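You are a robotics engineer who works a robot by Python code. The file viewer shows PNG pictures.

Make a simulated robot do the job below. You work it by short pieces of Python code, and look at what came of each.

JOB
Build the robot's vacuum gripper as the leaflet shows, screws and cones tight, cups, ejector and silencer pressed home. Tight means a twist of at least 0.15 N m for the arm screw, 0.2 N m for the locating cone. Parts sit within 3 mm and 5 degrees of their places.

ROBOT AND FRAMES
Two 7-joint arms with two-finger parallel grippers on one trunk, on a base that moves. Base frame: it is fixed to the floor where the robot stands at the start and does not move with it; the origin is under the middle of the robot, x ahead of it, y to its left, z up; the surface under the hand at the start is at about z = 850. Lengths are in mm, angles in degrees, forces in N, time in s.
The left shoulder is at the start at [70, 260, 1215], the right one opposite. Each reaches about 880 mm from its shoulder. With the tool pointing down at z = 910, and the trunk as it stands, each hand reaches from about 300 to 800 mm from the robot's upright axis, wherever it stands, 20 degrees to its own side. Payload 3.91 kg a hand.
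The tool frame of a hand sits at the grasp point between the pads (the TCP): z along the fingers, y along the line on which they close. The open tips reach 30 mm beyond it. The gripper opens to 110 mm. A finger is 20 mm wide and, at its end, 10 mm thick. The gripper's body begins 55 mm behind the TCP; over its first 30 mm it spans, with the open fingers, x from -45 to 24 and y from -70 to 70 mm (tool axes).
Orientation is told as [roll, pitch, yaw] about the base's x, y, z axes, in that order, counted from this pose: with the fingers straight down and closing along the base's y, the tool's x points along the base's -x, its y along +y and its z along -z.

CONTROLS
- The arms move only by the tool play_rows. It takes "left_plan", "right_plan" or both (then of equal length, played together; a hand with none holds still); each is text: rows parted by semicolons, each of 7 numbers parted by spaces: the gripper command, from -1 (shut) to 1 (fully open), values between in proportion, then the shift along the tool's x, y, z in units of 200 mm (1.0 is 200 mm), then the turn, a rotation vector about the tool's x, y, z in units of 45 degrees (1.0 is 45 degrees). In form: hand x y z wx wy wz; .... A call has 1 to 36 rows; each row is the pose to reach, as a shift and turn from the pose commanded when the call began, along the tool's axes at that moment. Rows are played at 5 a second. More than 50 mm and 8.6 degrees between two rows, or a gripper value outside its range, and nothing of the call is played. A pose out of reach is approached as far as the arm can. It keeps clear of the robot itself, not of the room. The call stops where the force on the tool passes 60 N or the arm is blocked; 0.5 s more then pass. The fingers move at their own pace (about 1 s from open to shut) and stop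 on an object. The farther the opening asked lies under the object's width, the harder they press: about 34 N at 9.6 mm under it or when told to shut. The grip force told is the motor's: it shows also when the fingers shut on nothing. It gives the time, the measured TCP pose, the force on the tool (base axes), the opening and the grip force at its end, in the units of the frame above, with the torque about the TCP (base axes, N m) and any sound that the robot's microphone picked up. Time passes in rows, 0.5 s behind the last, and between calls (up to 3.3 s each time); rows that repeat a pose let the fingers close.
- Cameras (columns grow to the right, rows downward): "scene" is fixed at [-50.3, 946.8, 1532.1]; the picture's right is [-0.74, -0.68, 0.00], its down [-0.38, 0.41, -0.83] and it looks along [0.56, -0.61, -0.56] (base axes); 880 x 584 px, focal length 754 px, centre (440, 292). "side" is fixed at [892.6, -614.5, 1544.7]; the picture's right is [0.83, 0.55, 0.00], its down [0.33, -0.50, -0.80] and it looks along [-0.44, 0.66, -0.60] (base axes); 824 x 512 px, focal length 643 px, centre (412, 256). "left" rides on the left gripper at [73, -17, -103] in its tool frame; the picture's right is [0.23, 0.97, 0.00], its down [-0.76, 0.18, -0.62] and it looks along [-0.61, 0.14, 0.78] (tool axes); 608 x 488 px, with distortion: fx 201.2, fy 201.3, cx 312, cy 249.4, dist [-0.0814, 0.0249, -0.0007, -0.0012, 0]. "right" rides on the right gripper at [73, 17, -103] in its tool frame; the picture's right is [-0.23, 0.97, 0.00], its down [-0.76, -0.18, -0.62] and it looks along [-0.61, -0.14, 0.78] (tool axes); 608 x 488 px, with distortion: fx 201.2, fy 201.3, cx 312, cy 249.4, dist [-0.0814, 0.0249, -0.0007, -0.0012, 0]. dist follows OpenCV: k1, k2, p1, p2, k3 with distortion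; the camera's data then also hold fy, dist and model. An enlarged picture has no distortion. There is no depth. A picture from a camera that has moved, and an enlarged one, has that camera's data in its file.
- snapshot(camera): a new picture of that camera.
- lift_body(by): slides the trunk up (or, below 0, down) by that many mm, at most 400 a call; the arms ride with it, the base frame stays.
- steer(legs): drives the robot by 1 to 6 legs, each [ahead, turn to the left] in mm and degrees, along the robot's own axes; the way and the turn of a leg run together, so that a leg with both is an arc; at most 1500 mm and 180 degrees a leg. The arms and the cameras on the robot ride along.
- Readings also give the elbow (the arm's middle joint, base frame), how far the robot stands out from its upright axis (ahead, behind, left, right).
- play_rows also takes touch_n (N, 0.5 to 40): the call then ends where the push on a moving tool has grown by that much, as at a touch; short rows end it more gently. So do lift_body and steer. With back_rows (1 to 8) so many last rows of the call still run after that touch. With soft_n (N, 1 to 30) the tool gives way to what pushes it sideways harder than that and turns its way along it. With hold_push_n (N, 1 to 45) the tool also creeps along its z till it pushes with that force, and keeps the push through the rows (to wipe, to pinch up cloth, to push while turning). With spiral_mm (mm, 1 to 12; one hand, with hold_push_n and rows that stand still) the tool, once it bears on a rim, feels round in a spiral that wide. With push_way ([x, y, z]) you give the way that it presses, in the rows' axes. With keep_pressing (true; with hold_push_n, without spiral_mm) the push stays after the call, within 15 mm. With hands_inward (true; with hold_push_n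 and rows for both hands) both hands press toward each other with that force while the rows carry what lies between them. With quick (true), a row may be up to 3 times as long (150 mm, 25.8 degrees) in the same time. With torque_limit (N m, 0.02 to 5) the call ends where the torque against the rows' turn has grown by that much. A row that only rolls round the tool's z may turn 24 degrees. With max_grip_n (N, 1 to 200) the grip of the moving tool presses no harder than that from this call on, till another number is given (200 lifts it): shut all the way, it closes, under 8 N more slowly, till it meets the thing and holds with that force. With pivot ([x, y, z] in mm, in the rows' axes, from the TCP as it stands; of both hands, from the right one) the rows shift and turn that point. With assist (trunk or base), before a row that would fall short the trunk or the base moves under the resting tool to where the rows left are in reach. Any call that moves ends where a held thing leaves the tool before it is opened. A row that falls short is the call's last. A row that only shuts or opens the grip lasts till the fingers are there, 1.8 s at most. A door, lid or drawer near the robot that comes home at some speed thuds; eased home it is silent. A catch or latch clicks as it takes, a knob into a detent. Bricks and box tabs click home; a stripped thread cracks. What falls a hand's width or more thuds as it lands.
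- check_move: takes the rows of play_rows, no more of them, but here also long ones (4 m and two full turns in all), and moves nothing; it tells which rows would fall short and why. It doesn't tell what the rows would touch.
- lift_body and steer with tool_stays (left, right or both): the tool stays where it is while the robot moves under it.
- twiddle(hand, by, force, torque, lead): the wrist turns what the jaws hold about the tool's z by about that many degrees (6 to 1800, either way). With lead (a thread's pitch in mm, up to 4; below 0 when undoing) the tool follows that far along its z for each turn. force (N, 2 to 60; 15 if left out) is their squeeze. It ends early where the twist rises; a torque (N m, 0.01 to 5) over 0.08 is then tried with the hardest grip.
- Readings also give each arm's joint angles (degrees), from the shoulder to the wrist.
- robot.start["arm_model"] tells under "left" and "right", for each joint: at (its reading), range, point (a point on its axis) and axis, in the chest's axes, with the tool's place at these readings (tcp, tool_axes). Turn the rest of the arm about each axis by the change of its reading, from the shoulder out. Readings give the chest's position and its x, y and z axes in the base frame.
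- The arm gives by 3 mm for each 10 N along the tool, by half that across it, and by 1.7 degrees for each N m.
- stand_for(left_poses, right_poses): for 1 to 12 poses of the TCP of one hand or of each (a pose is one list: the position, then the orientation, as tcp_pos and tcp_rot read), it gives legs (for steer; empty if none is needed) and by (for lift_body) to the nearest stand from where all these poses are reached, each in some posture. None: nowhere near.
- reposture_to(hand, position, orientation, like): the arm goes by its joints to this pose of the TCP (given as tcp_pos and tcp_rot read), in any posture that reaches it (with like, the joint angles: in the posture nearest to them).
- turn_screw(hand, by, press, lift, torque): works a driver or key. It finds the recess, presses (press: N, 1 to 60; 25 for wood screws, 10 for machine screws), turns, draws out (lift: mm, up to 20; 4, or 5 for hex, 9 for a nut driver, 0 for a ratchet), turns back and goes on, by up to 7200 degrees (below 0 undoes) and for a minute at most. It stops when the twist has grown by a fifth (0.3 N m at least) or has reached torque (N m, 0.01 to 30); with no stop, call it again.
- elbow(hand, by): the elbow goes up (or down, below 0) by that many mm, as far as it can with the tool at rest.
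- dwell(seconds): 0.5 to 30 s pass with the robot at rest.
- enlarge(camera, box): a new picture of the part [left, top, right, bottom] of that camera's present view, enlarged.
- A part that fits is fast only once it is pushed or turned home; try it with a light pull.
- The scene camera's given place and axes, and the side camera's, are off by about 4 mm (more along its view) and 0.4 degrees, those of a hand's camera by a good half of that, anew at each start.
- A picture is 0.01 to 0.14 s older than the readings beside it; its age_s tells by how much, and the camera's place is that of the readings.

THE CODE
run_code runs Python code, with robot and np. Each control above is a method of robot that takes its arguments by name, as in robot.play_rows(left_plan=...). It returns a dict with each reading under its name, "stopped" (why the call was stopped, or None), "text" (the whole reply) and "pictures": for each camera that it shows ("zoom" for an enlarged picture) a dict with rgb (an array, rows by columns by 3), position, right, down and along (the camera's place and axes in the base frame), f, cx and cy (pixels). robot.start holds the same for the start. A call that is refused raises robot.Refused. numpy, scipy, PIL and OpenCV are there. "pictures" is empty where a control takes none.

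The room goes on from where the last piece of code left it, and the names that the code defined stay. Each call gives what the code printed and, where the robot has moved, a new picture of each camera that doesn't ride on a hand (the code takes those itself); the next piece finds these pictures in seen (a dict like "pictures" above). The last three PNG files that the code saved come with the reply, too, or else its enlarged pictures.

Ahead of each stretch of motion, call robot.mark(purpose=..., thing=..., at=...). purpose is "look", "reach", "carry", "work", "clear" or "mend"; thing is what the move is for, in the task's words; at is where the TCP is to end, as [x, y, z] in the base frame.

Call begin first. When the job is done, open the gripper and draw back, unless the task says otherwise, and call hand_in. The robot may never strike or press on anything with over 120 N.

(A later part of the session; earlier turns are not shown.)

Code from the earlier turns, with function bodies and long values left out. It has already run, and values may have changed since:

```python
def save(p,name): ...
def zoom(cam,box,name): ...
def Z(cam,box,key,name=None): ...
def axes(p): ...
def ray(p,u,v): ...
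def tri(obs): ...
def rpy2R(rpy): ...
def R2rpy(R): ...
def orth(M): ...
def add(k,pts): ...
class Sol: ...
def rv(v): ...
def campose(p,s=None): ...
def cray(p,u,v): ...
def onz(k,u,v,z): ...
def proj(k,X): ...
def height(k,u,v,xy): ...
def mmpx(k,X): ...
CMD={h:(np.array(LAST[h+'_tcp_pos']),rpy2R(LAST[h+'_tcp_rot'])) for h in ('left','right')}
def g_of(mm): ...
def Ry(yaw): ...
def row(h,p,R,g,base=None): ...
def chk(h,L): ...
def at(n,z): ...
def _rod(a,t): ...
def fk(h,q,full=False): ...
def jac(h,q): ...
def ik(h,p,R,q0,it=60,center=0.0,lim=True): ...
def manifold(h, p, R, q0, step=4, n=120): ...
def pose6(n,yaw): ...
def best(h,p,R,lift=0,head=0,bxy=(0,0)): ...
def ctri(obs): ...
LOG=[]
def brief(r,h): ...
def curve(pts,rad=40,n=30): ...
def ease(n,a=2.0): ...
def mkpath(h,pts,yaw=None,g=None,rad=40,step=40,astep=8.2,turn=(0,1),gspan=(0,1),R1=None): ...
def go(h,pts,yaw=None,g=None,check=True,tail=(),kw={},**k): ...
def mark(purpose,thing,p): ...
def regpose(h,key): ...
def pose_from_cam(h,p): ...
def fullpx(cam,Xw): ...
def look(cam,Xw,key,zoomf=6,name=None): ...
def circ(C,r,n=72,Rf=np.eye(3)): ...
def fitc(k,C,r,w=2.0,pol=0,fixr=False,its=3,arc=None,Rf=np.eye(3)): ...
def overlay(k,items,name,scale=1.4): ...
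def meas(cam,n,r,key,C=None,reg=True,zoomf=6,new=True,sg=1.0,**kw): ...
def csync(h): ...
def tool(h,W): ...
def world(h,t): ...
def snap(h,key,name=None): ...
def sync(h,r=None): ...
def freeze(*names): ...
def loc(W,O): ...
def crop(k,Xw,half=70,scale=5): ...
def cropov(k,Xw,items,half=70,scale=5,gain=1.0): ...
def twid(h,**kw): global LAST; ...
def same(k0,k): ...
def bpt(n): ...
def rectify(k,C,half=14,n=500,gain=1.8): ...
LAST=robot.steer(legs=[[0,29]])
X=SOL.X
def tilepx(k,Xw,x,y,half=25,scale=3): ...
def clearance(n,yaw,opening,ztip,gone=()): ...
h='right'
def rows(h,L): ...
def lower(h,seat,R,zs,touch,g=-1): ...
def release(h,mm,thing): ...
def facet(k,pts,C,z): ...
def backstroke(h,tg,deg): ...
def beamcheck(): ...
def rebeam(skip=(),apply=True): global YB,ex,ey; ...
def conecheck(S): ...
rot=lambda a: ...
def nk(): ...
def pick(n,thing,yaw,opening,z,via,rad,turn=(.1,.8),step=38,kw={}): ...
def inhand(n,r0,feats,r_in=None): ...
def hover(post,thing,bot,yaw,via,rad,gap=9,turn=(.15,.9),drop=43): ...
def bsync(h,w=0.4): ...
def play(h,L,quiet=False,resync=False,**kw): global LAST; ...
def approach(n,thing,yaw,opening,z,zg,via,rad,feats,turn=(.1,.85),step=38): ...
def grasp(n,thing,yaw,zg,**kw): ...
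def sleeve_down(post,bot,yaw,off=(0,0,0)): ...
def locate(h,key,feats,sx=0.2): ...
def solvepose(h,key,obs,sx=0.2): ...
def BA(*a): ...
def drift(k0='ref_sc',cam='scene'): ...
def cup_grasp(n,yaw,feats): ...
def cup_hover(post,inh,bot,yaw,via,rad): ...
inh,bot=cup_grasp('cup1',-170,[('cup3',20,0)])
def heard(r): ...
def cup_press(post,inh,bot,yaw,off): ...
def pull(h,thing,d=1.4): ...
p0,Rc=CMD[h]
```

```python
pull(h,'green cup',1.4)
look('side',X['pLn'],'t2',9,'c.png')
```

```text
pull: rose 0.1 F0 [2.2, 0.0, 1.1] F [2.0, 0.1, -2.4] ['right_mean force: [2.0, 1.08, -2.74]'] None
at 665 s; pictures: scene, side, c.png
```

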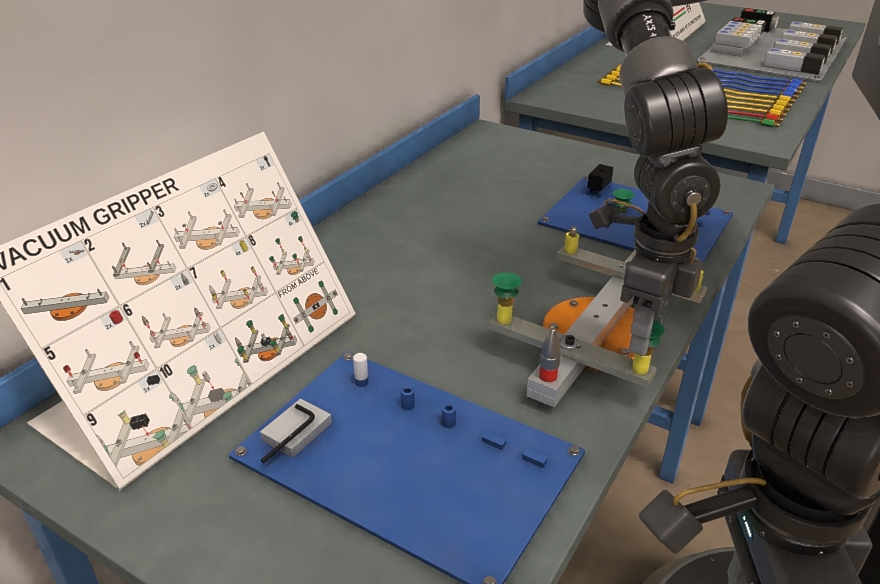

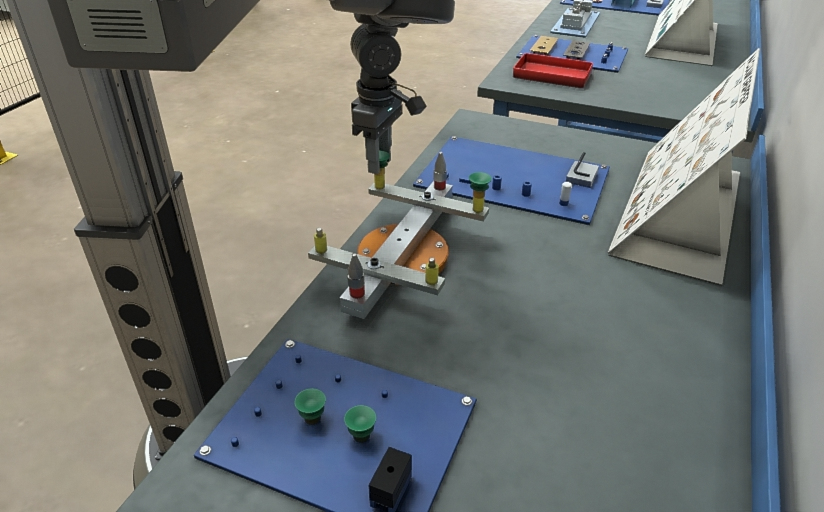

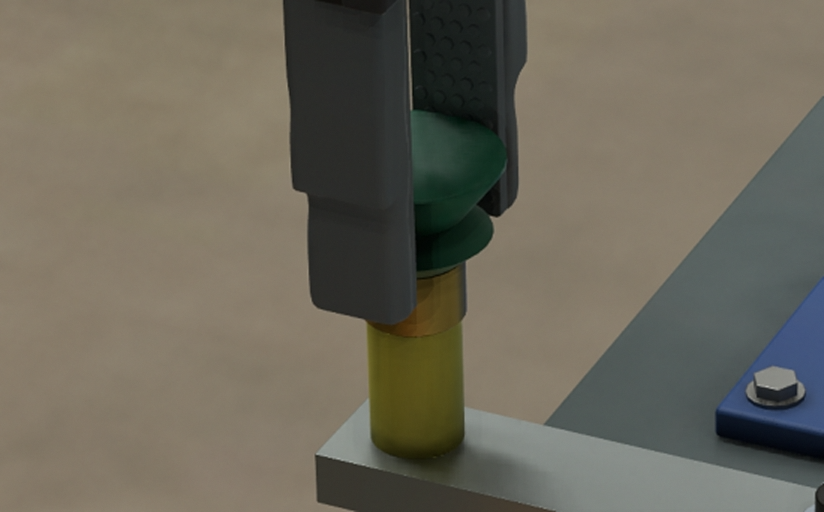

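```python
release(h,50,'green cup')
p0=CMD[h][0]
k=approach('cup3','green cup',-170,50,930,901,[[p0[0],p0[1],1028],[480,10,1022],at('cup3',1000)],[16,80,35],[('cup3',20,0),('cup4',20,0)])
print([(l[2]['time_s'],heard(l[2])) for l in LOG[-25:] if heard(l[2])])
look('scene',X['pLn'],'t4',9,'b.png'); drift()
```

```text
t 669.7 stop: None | p [ 482.4 -230.7  926.9] rot [  -0.6   -0.1 -169.8] F [0.2 0.4 0.1] M [ 0.   -0.03  0.01] open 50.2 grip 0.0
   q [  74.    68.1 -123.2  116.   -46.6  -24.3  -31.3] read-cmd [ 0.99 -0.45 -3.1 ] chest z 1404.9
   >> right joints allow a turn about the tool's z of: [200.0, -140.0]
R47 pose [ 482.33 -230.63  925.69] [  -0.52   -0.14 -169.8 ] | cam-read [ 1.63 -0.24 -2.16] pose-cmd [ 0.91 -0.38 -4.31]
cup3 R47_cup3 [ 481.33 -229.26  893.1 ] d [-0.09  0.99] r 20.18 e 0.08
cup4 R47_cup4 [ 552.16 -215.37  893.14] d [0.07 1.23] r 20.03 e 0.03
   -> [ 482.27 -231.55  925.5 ] [  -0.47   -0.17 -169.87] minus cmd [ 0.85 -1.3  -4.5 ] minus read [-0.13 -0.85 -1.4 ] cost 2.2
part in tool [-0.52 -1.16 32.41]
[(643.1, ['heard: snap']), (658.6, ['heard: snap']), (659.8, ['heard: pop']), (663.6, ['heard: snap'])]
scene [(array([-0.01,  0.06]), 1.0), (array([-0.13, -0.05]), 0.99), (array([ 0.1 , -0.01]), 0.98)]
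at 670 s; pictures: scene, side, b.png
```

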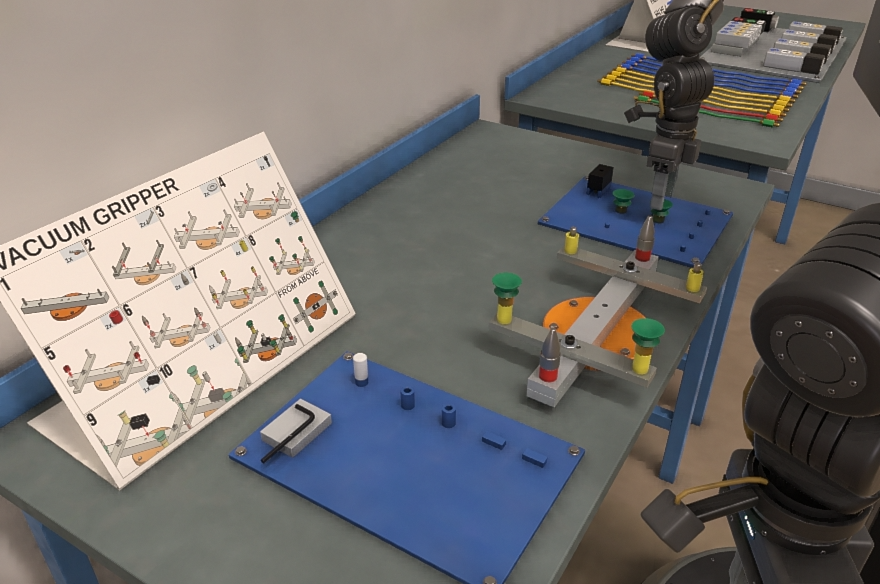

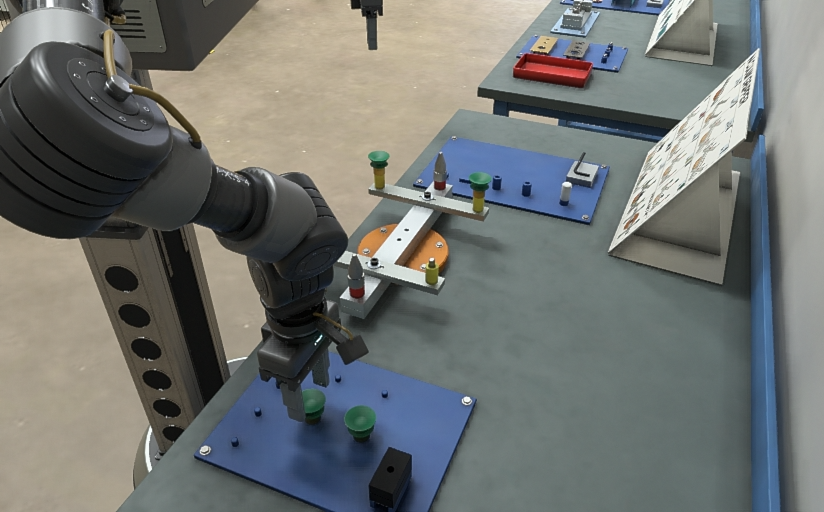

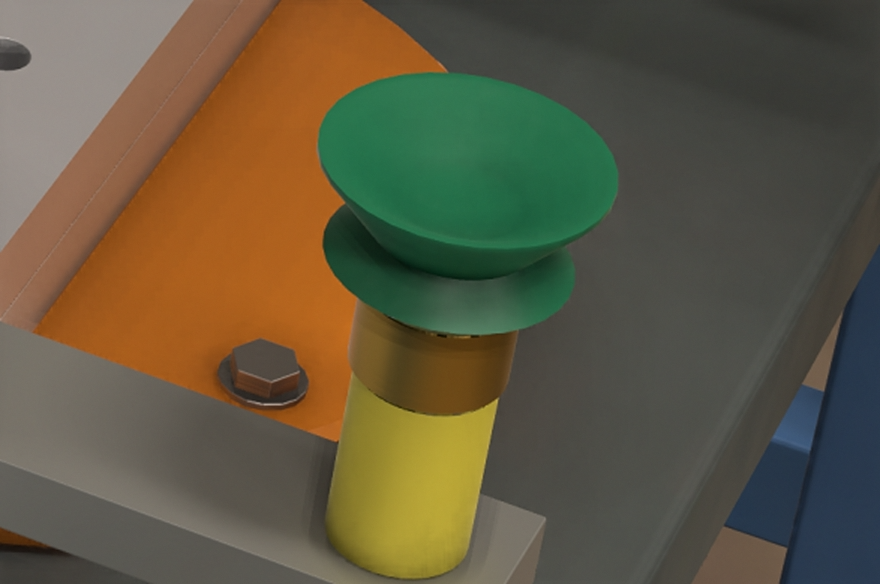

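```python
inh,bot=cup_grasp('cup3',-170,[('cup4',20,0)])
k=cup_hover('pRn',inh,bot,-170,[[481.4,-230.2,-15],[478,-80,12],[440,55,10]],[45,40,45,8])
```

```text
t 671.7 stop: None | p [ 482.3 -228.7  903.1] rot [  -0.6   -0.1 -169.8] F [-0.3  0.   0.5] M [0.02 0.01 0.02] open 38.1 grip 33.8
   q [  70.3   65.8 -123.2  112.6  -42.7  -24.8  -33. ] read-cmd [0.89 1.55 2.1 ] chest z 1405.2
   >> right joints allow a turn about the tool's z of: [200.0, -140.0]
R48 pose [ 481.62 -228.48  901.69] [  -0.44   -0.12 -169.81] | cam-read [-0.4   0.26 -2.82] pose-cmd [0.21 1.77 0.69]
cup4 R48_cup4 [ 552.11 -216.29  893.14] d [0.03 0.31] r 20.03 e 0.04
   -> [ 481.59 -228.71  901.66] [  -0.44   -0.12 -169.83] minus cmd [0.18 1.54 0.66] minus read [-0.71 -0.01 -1.44] cost 0.1
w R48a [ 480.89 -228.92  893.1 ] d [-0.53  1.33] r 20.23 e 0.10
[-0.71  0.15  8.56] [-0.64  0.42 44.26]
t 675.4 stop: None | p [ 301.3    9.1 1005.4] rot [  -0.5   -0.1 -169.9] F [-0.4  0.9  0.3] M [-0.01  0.03  0.  ] open 38.1 grip 33.4
   q [  82.5    7.  -122.6  139.   -72.1  -30.1   58.3] read-cmd [ 1.38 -1.81  1.76] chest z 1402.4
   >> right joints allow a turn about the tool's z of: [110.0, -230.0]
R49 pose [ 300.54    9.67 1004.35] [  -0.29   -0.14 -169.93] | cam-read [-0.68  1.45 -1.64] pose-cmd [ 0.62 -1.24  0.71]
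ejR R49_ejR [379.36 120.97 897.3 ] d [0.35 0.62] r 4.46 e 0.02
ejL R49_ejL [373.75 152.53 897.27] d [0.26 0.76] r 4.45 e 0.02
   -> [ 300.34    9.43 1004.17] [  -0.22   -0.2  -169.94] minus cmd [ 0.42 -1.48  0.54] minus read [-0.96  0.33 -1.23] cost 0.5
bottom - post [ 0.24 -1.34  7.54]
w R49b [299.65   9.06 995.61] d [ 0.01 -0.13] r 20.19 e 0.13
[-0.72  0.28  8.56]
at 675 s; pictures: scene, side, a.png, b.png, c.png
```

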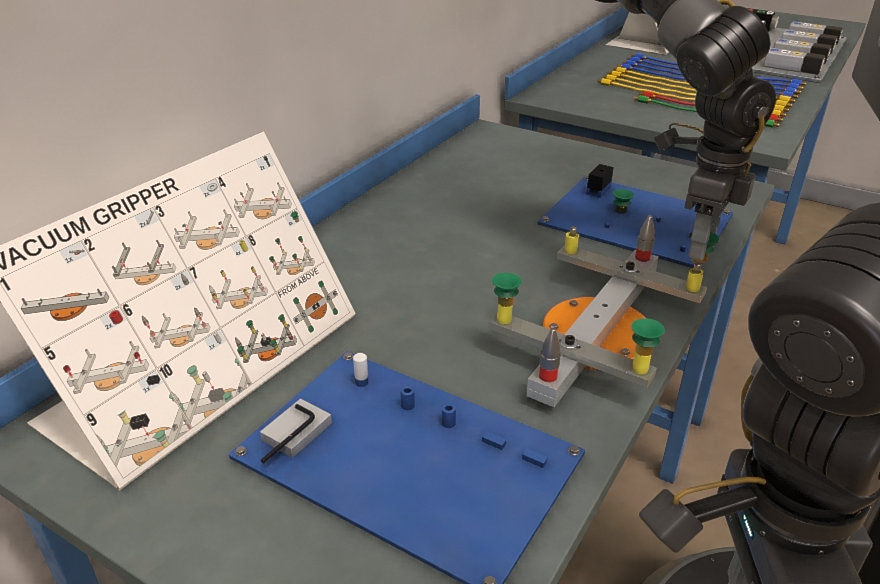

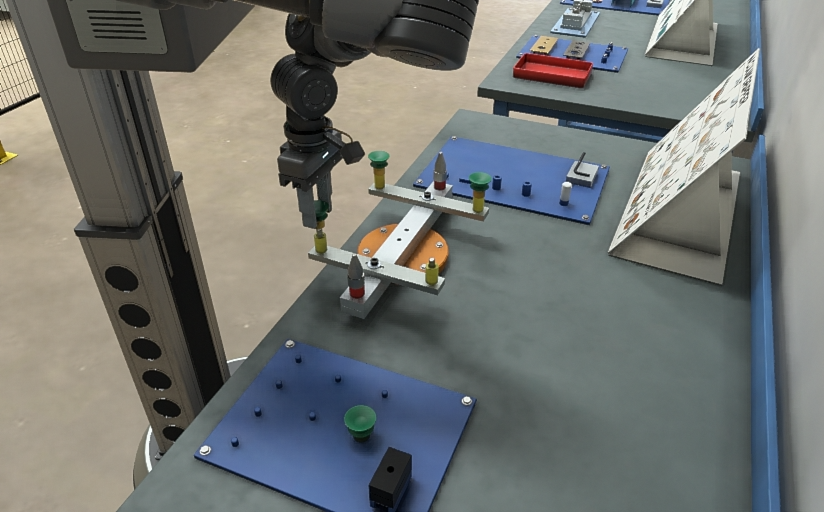

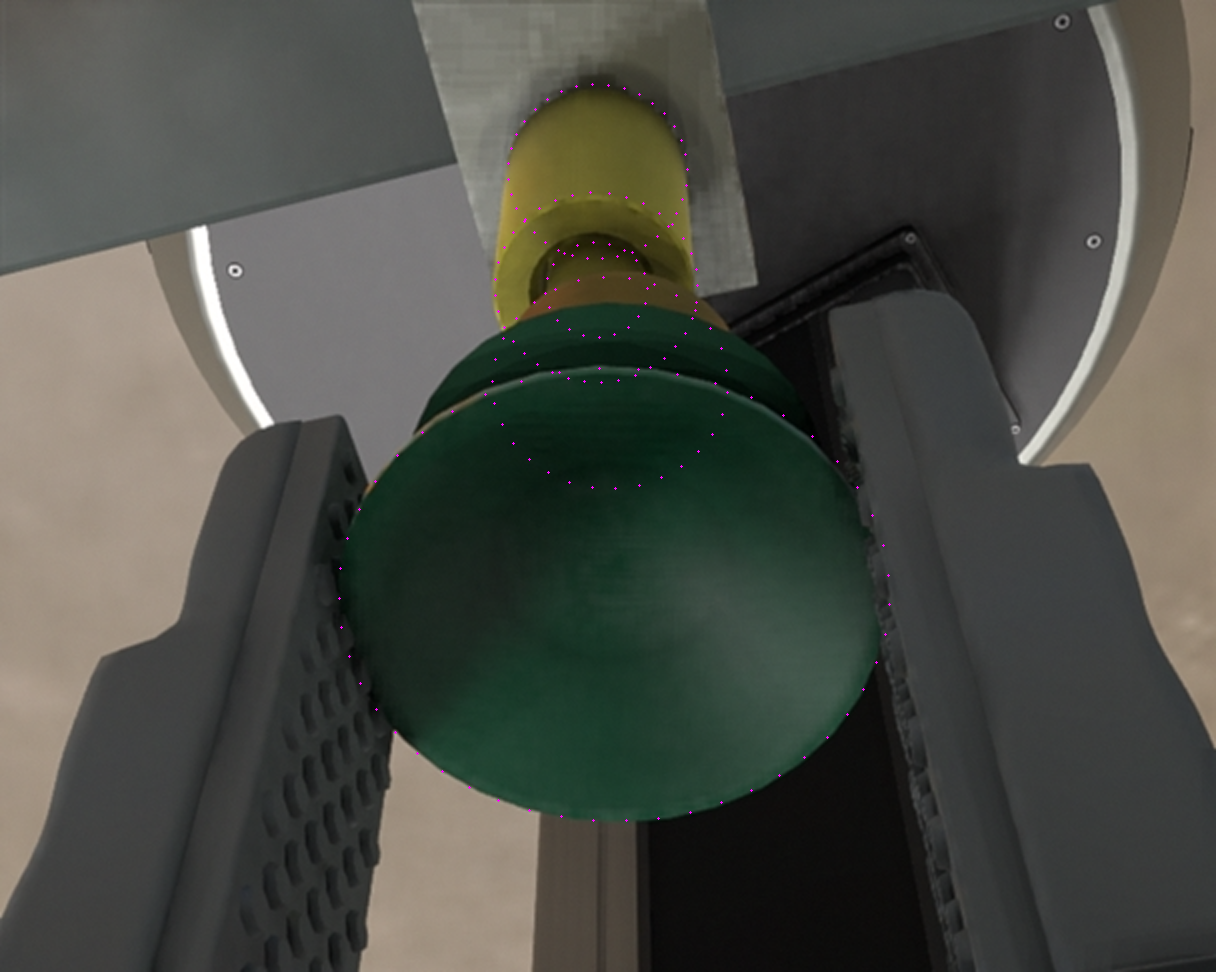

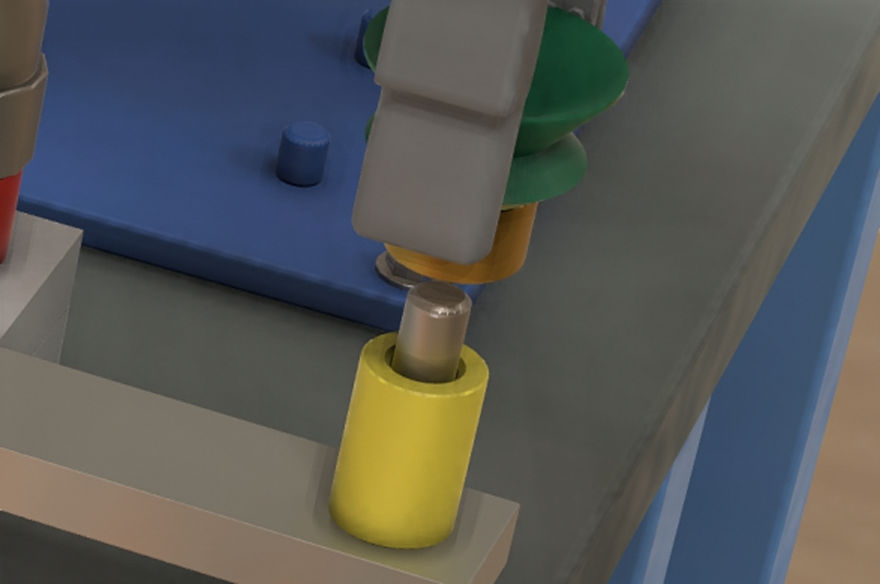

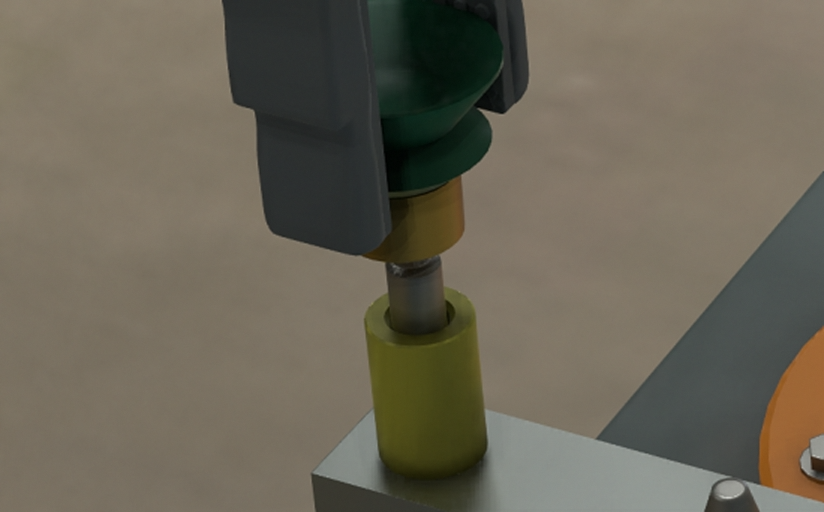

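```python
bot[1]=0.55
cup_press('pRn',inh,bot,-170,np.array([-.2,.2,0]))
```

```text
t 678.4 stop: stopped in row 12 (right hand): the force on the tool changed by as much as was asked; the commanded pose now lies on the row's line, as far along as the tool got | p [300.6  11.8 984.5] rot [  -0.9    0.2 -169.9] F [ 0.9 -1.5 -0.7] M [ 0.14  0.03 -0.01] open 37.8 grip 33.3
   q [  79.4    7.8 -123.5  135.8  -71.6  -32.9   54.8] read-cmd [0.95 0.29 6.86] chest z 1402.3
   >> right joints allow a turn about the tool's z of: [110.0, -220.0]
   >> heard: snap
   >> stopped in row 12 (right hand): the force on the tool changed by as much as was asked; the commanded pose now lies on the row's line, as far along as the tool got
R50 pose [299.77  11.89 983.48] [  -0.85    0.24 -169.85] | cam-read [-0.91 -0.16 -1.54] pose-cmd [-0.03 -0.11 -0.22]
bottom - seat [-0.02  1.26 -0.16]
pull: rose 0.0 F0 [0.9, -1.5, -0.7] F [2.2, -3.3, -1.2] [] stopped in row 2 (right hand): the force on the tool changed by as much as was asked; the commanded pose now lies on the row's line, as far along as the tool got
R51 pose [299.72  11.85 983.3 ] [  -1.06    0.2  -169.93] | cam-read [-0.73 -0.29 -2.12] pose-cmd [ 0.02 -0.15 -0.4 ]
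w R51b [299.08  11.68 974.74] d [ 0.03 -0.06] r 20.27 e 0.08
[-0.69  0.22  8.56]
at 679 s; pictures: scene, side, a.png, b.png, c.png
```

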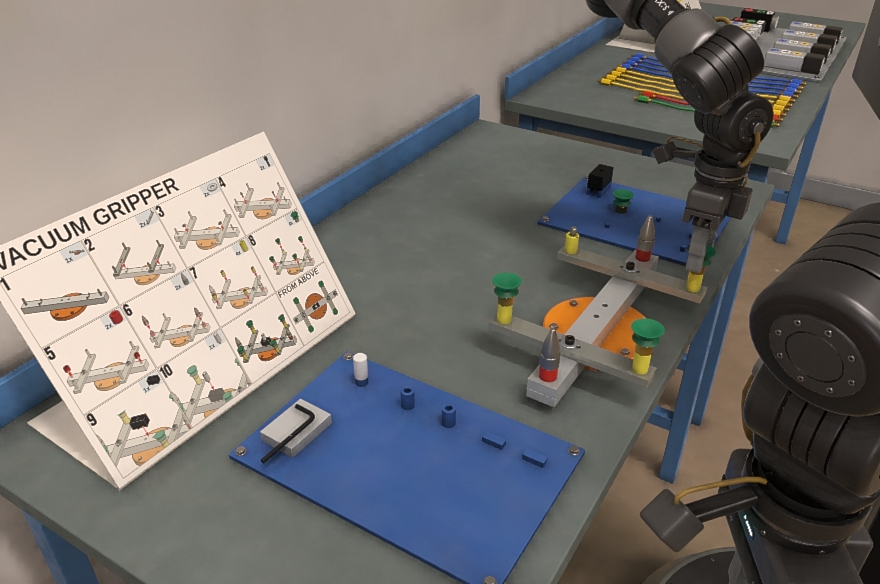

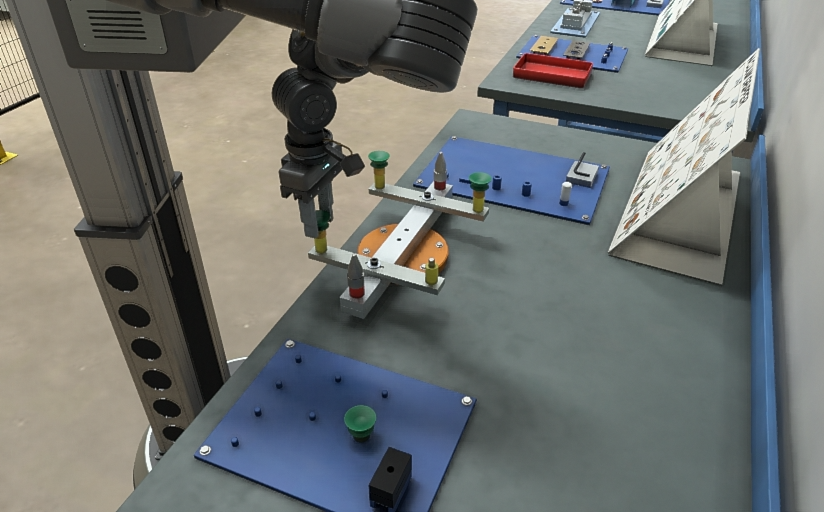

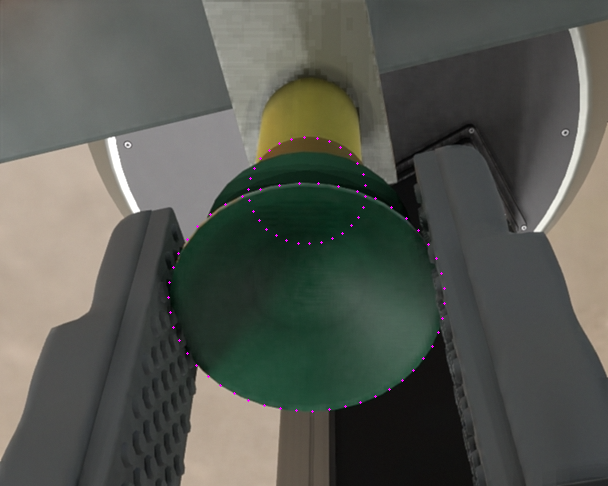

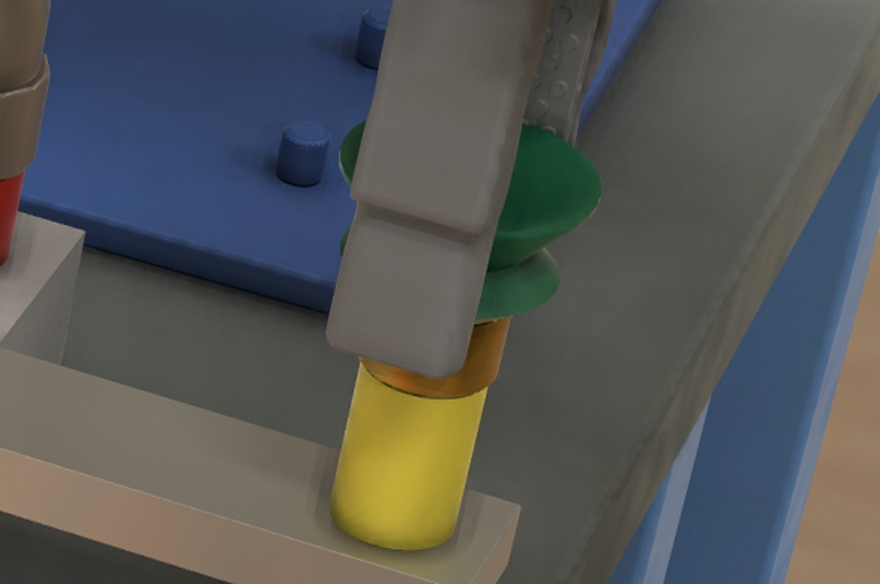

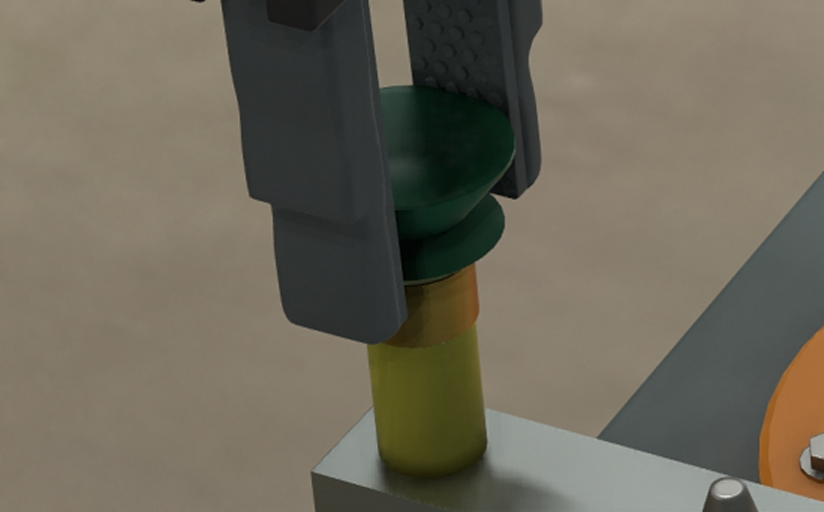

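```python
release(h,50,'green cup')
p0=CMD[h][0]
k=approach('cup4','green cup',-170,50,932,901,[[p0[0],p0[1],1019],[450,45,1018],[520,-100,1010],at('cup4',985)],[12,50,60,30],[('cup4',20,0)])
print([(l[2]['time_s'],heard(l[2])) for l in LOG[-6:] if heard(l[2])])
look('scene',X['pRn'],'t4',9,'b.png'); drift()
look(h,X['ej']-[0,0,15],k+'ej',3,'a.png')
```

```text
t 683.9 stop: None | p [ 552.2 -218.1  934.6] rot [   0.7   -0.4 -170.3] F [ 1.1  0.5 -0.6] M [0.02 0.01 0.01] open 49.8 grip 0.0
   q [  80.2   63.5 -123.   105.8  -51.   -14.9  -32.1] read-cmd [ 0.12 -1.5   2.6 ] chest z 1401.3
   >> right joints allow a turn about the tool's z of: [210.0, -140.0]
R52 pose [ 551.41 -217.67  934.1 ] [   0.82   -0.34 -170.35] | cam-read [-0.76  0.97  0.2 ] pose-cmd [-0.67 -1.07  2.1 ]
cup4 R52_cup4 [ 553.02 -216.99  893.14] d [ 0.94 -0.39] r 19.91 e 0.06
   -> [ 550.83 -217.37  934.41] [   0.79   -0.37 -170.35] minus cmd [-1.25 -0.77  2.41] minus read [-1.37  0.73 -0.19] cost 1.3
part in tool [ 1.63 -1.12 41.25]
[(678.4, ['heard: snap'])]
scene [(array([-0.12,  0.11]), 0.99), (array([0.06, 0.13]), 0.99), (array([-0.34,  0.11]), 0.98)]
at 684 s; pictures: scene, side, b.png, a.png
```

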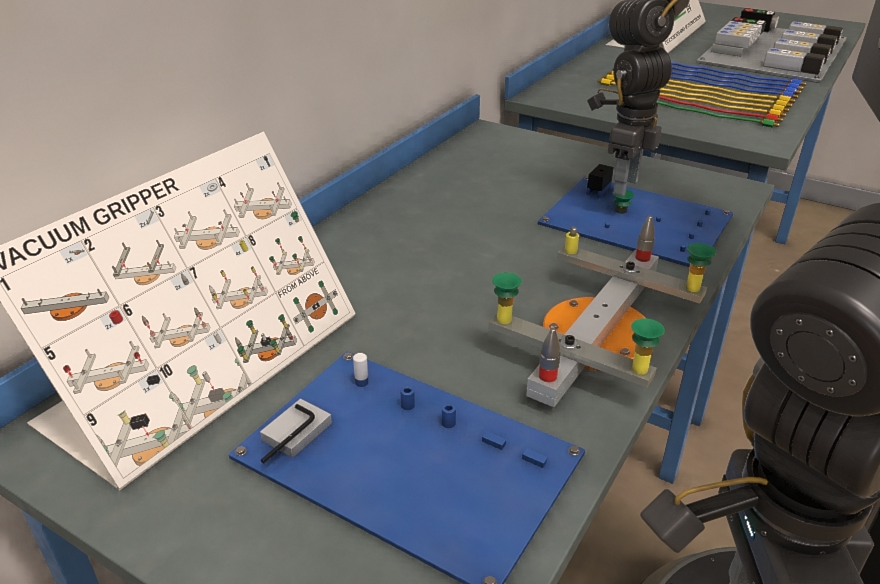

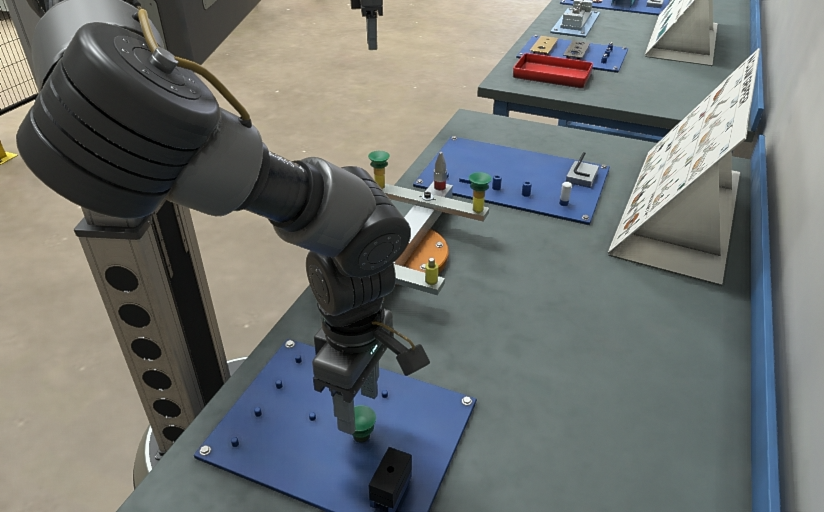

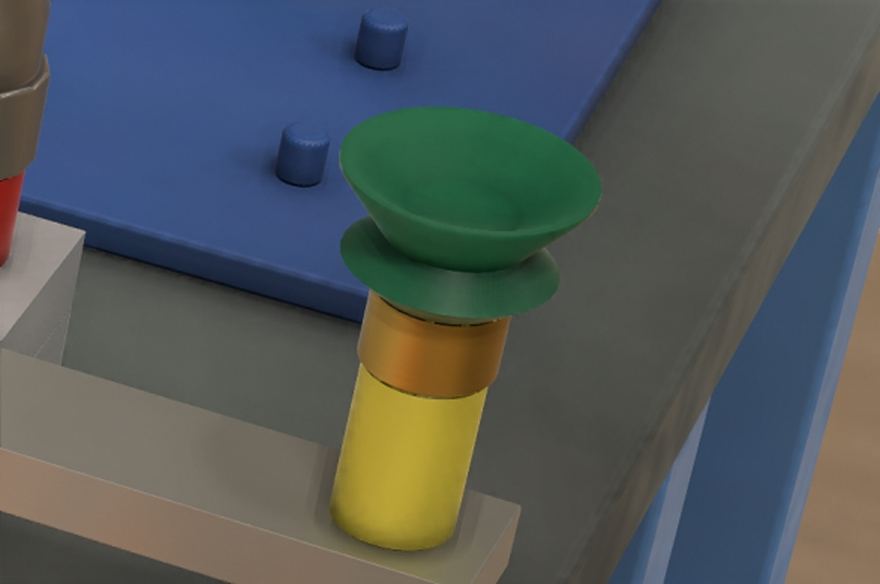

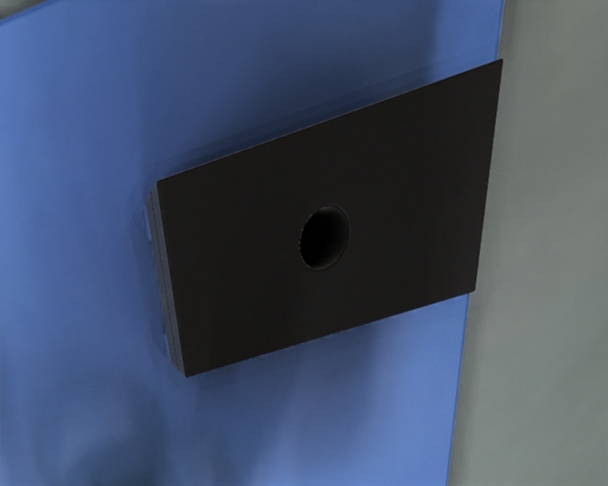

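```python
cs2=np.array([onz(k+'ej',u,v,901) for u,v in [(158,181),(503,58),(475,291),(186,377)]]); print(cs2,cs2.mean(0))
print([ (np.linalg.norm(cs2[i]-cs2[i-1]).round(1),np.degrees(np.arctan2(*(cs2[i]-cs2[i-1])[[1,0]])).round(1)) for i in range(4)])
KEJ=k+'ej'
inh,bot=cup_grasp('cup4',-170,[('cup4',20,0)])
k=cup_hover('pRf',inh,bot,-170,[[552,-216.6,-25],[525,-80,8]],[45,60,8])
```

```text
[[ 638.86 -230.62  901.  ]
 [ 649.43 -284.8   901.  ]
 [ 620.36 -290.53  901.  ]
 [ 609.9  -236.1   901.  ]] [ 629.64 -260.51  901.  ]
[(np.float64(29.5), np.float64(10.7)), (np.float64(55.2), np.float64(-79.0)), (np.float64(29.6), np.float64(-168.8)), (np.float64(55.4), np.float64(100.9))]
t 686.1 stop: None | p [ 552.5 -216.1  903.6] rot [   0.3    0.5 -169.8] F [-0.9 -0.1 -1.3] M [-0.01  0.02  0.  ] open 38.2 grip 34.2
   q [  75.    61.5 -123.   101.5  -45.4  -15.8  -35.2] read-cmd [0.42 0.5  2.6 ] chest z 1401.3
   >> right joints allow a turn about the tool's z of: [210.0, -140.0]
R53 pose [ 551.9  -216.23  902.51] [   0.36    0.45 -169.86] | cam-read [-0.13 -0.91 -1.78] pose-cmd [-0.18  0.37  1.51]
cup4 R53_cup4 [ 551.23 -216.42  893.14] d [-0.86  0.18] r 20.32 e 0.07
   -> [ 552.38 -216.37  902.17] [   0.36    0.46 -169.86] minus cmd [0.3  0.23 1.17] minus read [-0.12 -0.27 -1.43] cost 0.9
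w R53a [ 551.98 -216.55  893.14] d [-0.1   0.05] r 20.25 e 0.06
[-0.5   0.05  9.03] [-0.79 -0.18 44.73]
t 689.0 stop: None | p [ 494.4   44.1 1004.4] rot [   0.1    0.2 -169.8] F [ 0.  -1.   0.7] M [-0.02  0.    0.01] open 38.2 grip 34.0
   q [  86.3   27.6 -114.   109.1  -66.6  -11.5    8.8] read-cmd [ 1.4  -0.77  0.28] chest z 1402.3
   >> right joints allow a turn about the tool's z of: [160.0, -190.0]
R54 pose [ 493.3    44.47 1003.64] [   0.09    0.19 -169.84] | cam-read [-1.79  0.76 -0.67] pose-cmd [ 0.31 -0.4  -0.48]
ejR R54_ejR [378.62 119.95 897.3 ] d [-0.39 -0.4 ] r 2.38 e 0.08
   (not used)
ejL R54_ejL [374.1  151.87 897.27] d [0.61 0.1 ] r 4.36 e 0.04
   -> [ 493.13   44.37 1003.74] [   0.08    0.14 -169.79] minus cmd [ 0.14 -0.5  -0.37] minus read [-1.27  0.27 -0.66] cost 0.2
bottom - post [ 0.26 -0.55  6.62]
w R54b [492.69  44.2  994.71] d [ 0.02 -0.02] r 20.31 e 0.09
[-0.49  0.07  9.03]
at 689 s; pictures: scene, side, a.png, b.png, c.png
```

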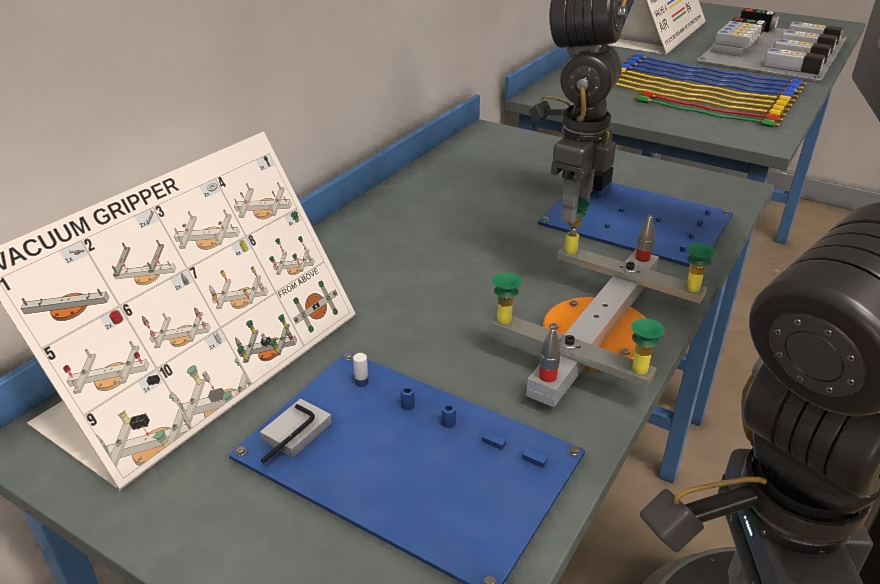

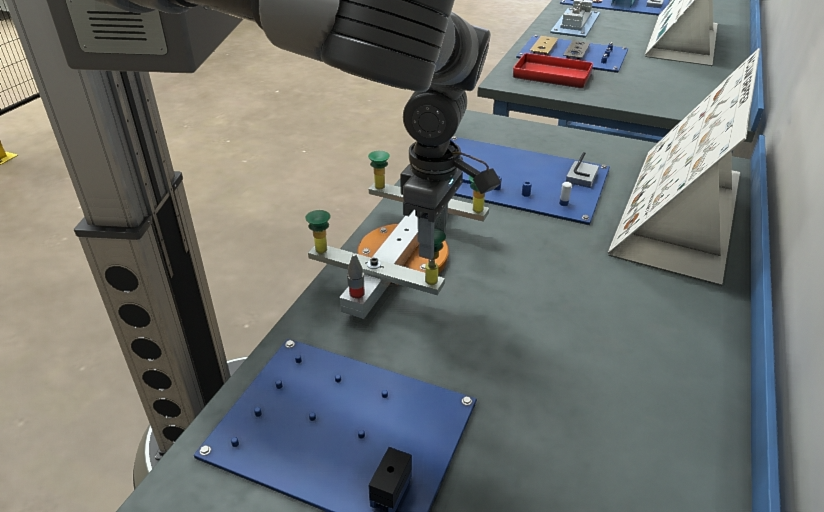

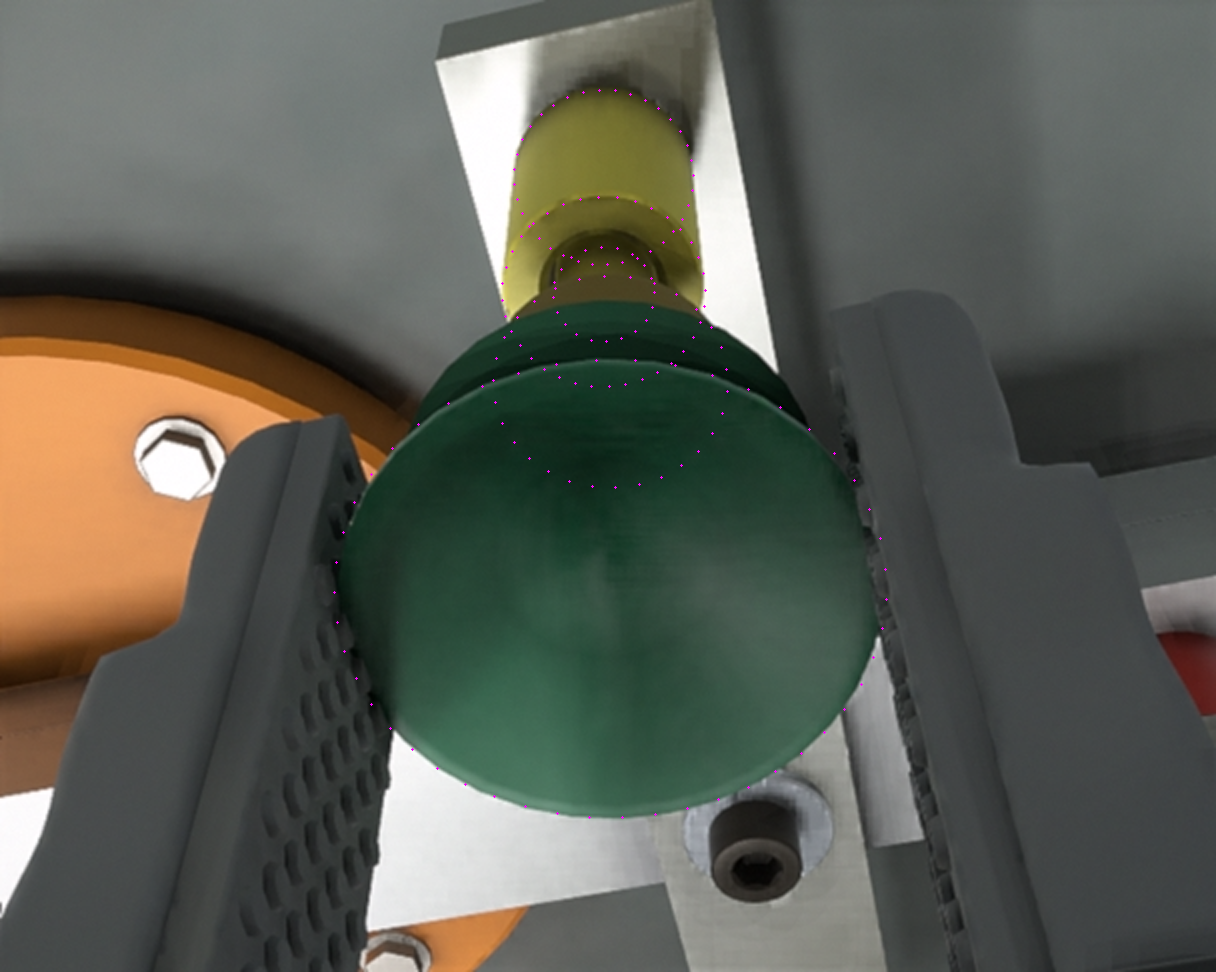

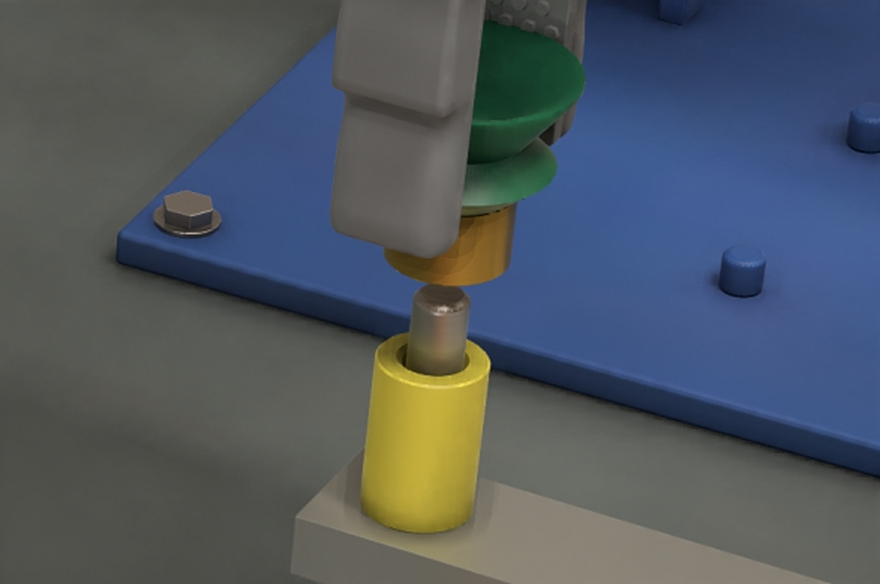

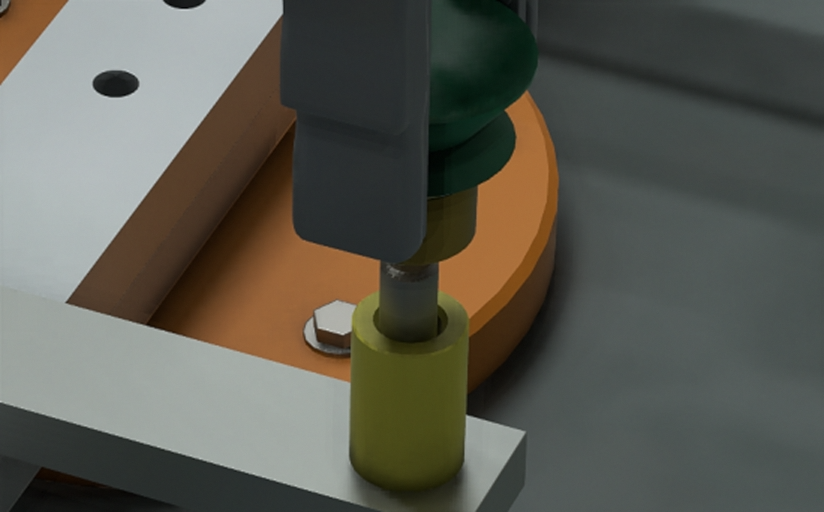

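```python
bot[1]=0.0; bot[2]-=0.9
cup_press('pRf',inh,bot,-170,np.array([-.1,.1,0]))
```

```text
t 692.0 stop: stopped in row 12 (right hand): the force on the tool changed by as much as was asked; the commanded pose now lies on the row's line, as far along as the tool got | p [492.7  44.6 984.3] rot [   0.2    0.3 -169.8] F [ 0.6 -0.2  0.7] M [-0.04 -0.02  0.07] open 37.6 grip 32.6
   q [  83.9   27.2 -114.5  106.8  -65.3  -13.1    7. ] read-cmd [-0.22 -0.22  7.08] chest z 1402.2
   >> right joints allow a turn about the tool's z of: [170.0, -180.0]
   >> heard: snap
   >> stopped in row 12 (right hand): the force on the tool changed by as much as was asked; the commanded pose now lies on the row's line, as far along as the tool got
R55 pose [491.91  44.97 983.12] [   0.14    0.25 -169.89] | cam-read [-0.77  0.76 -2.05] pose-cmd [ 0.01  0.17 -0.38]
bottom - seat [-0.91  0.18 -0.1 ]
pull: rose 0.0 F0 [0.6, -0.2, 0.7] F [1.5, -1.8, -2.1] ['right_mean force: [1.12, -1.44, -2.19]'] None
R56 pose [491.84  45.06 983.12] [   0.2     0.23 -169.89] | cam-read [-0.68  0.74 -2.05] pose-cmd [-0.06  0.26 -1.78]
w R56b [491.45  44.79 974.09] d [ 0.06 -0.11] r 20.23 e 0.06
[-0.46  0.17  9.03]
at 693 s; pictures: scene, side, a.png, b.png, c.png
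```

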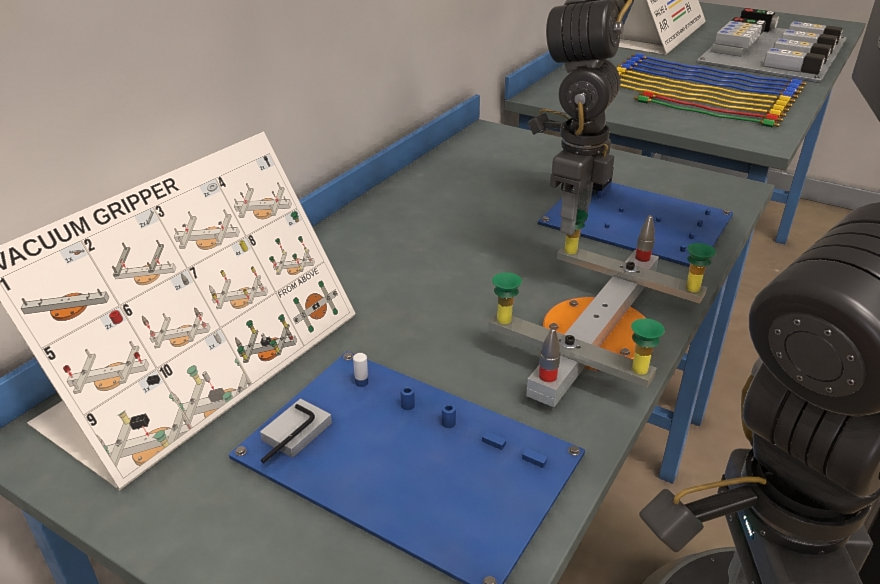

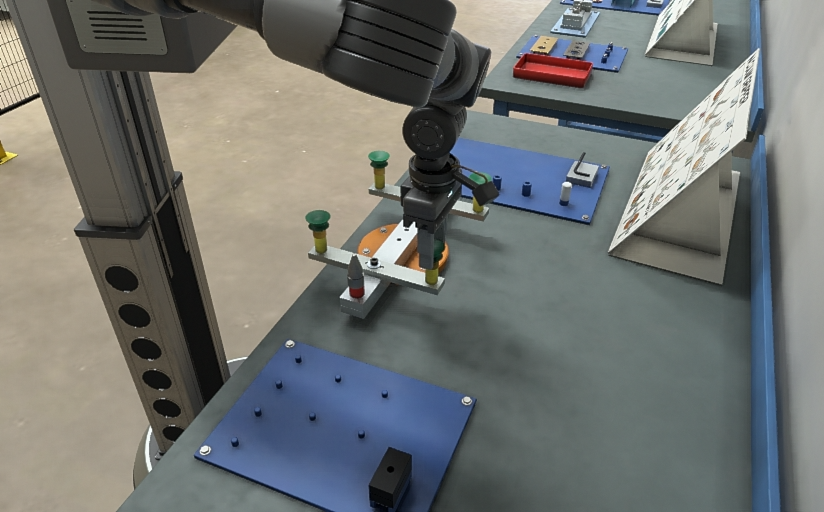

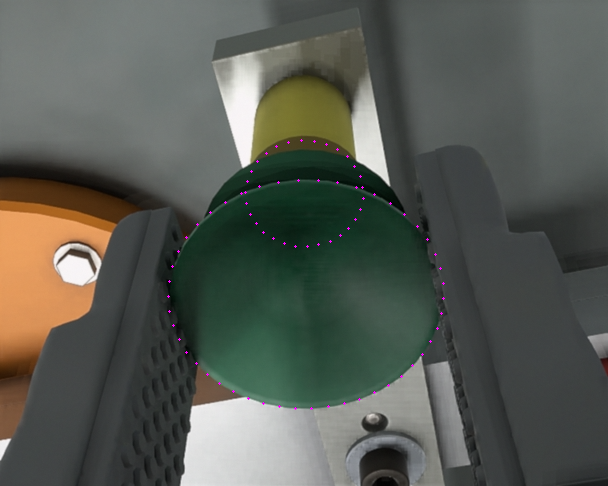

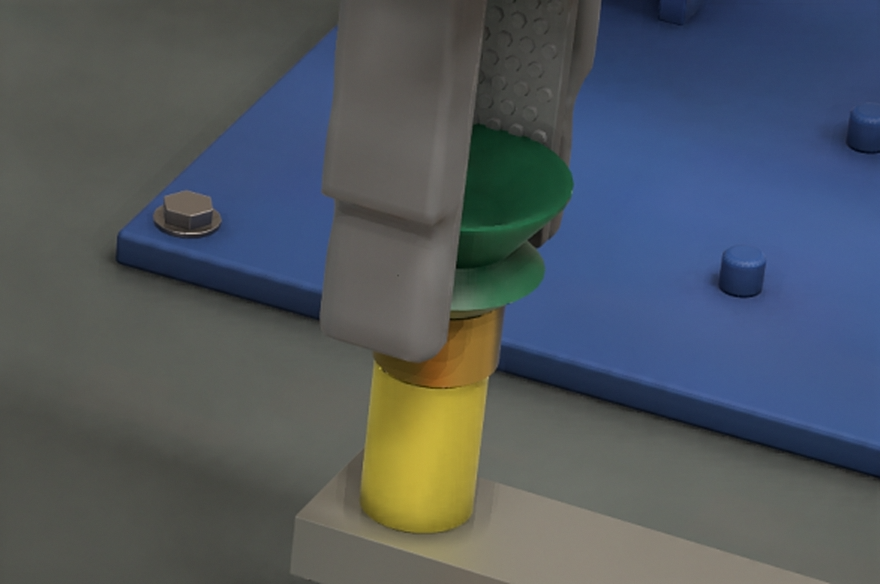

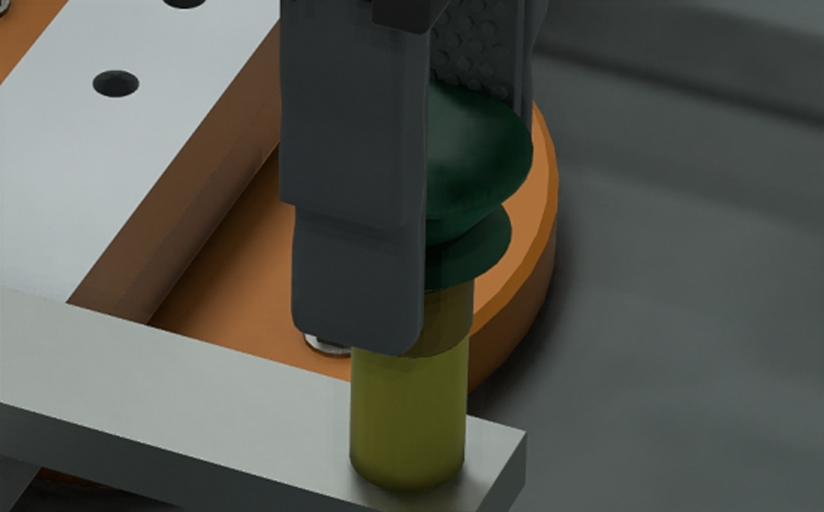

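```python
c0=onz('R35ej2',398,192,901); print(c0,height('R35ej2',346,141,c0),height('R35ej2',301,95,c0))
# top height from two hand views
for a,b in zip([(215,216),(485,198),(418,319),(191,332)],[(158,181),(503,58),(475,291),(186,377)]): print(ctri([('R35ej',*a),(KEJ,*b)]))
Z('scene',[85,395,185,475],'l9','a.png'); Z('scene',[160,345,260,425],'l10','b.png')
look('side',X['ej']-[0,0,22],'ejs',7,'c.png')
```

```text
[ 639.04 -230.18  901.  ] [ 638.98 -230.15  886.94] [ 639.03 -230.18  871.66]
(array([ 638.96, -230.7 ,  899.97]), array([0., 0.]))
(array([ 649.51, -284.99,  900.65]), array([0.03, 0.03]))
(array([ 620.4 , -290.81,  900.59]), array([0.08, 0.08]))
(array([ 609.89, -236.21,  900.46]), array([0.07, 0.07]))
at 693 s; pictures: a.png, b.png, c.png
```

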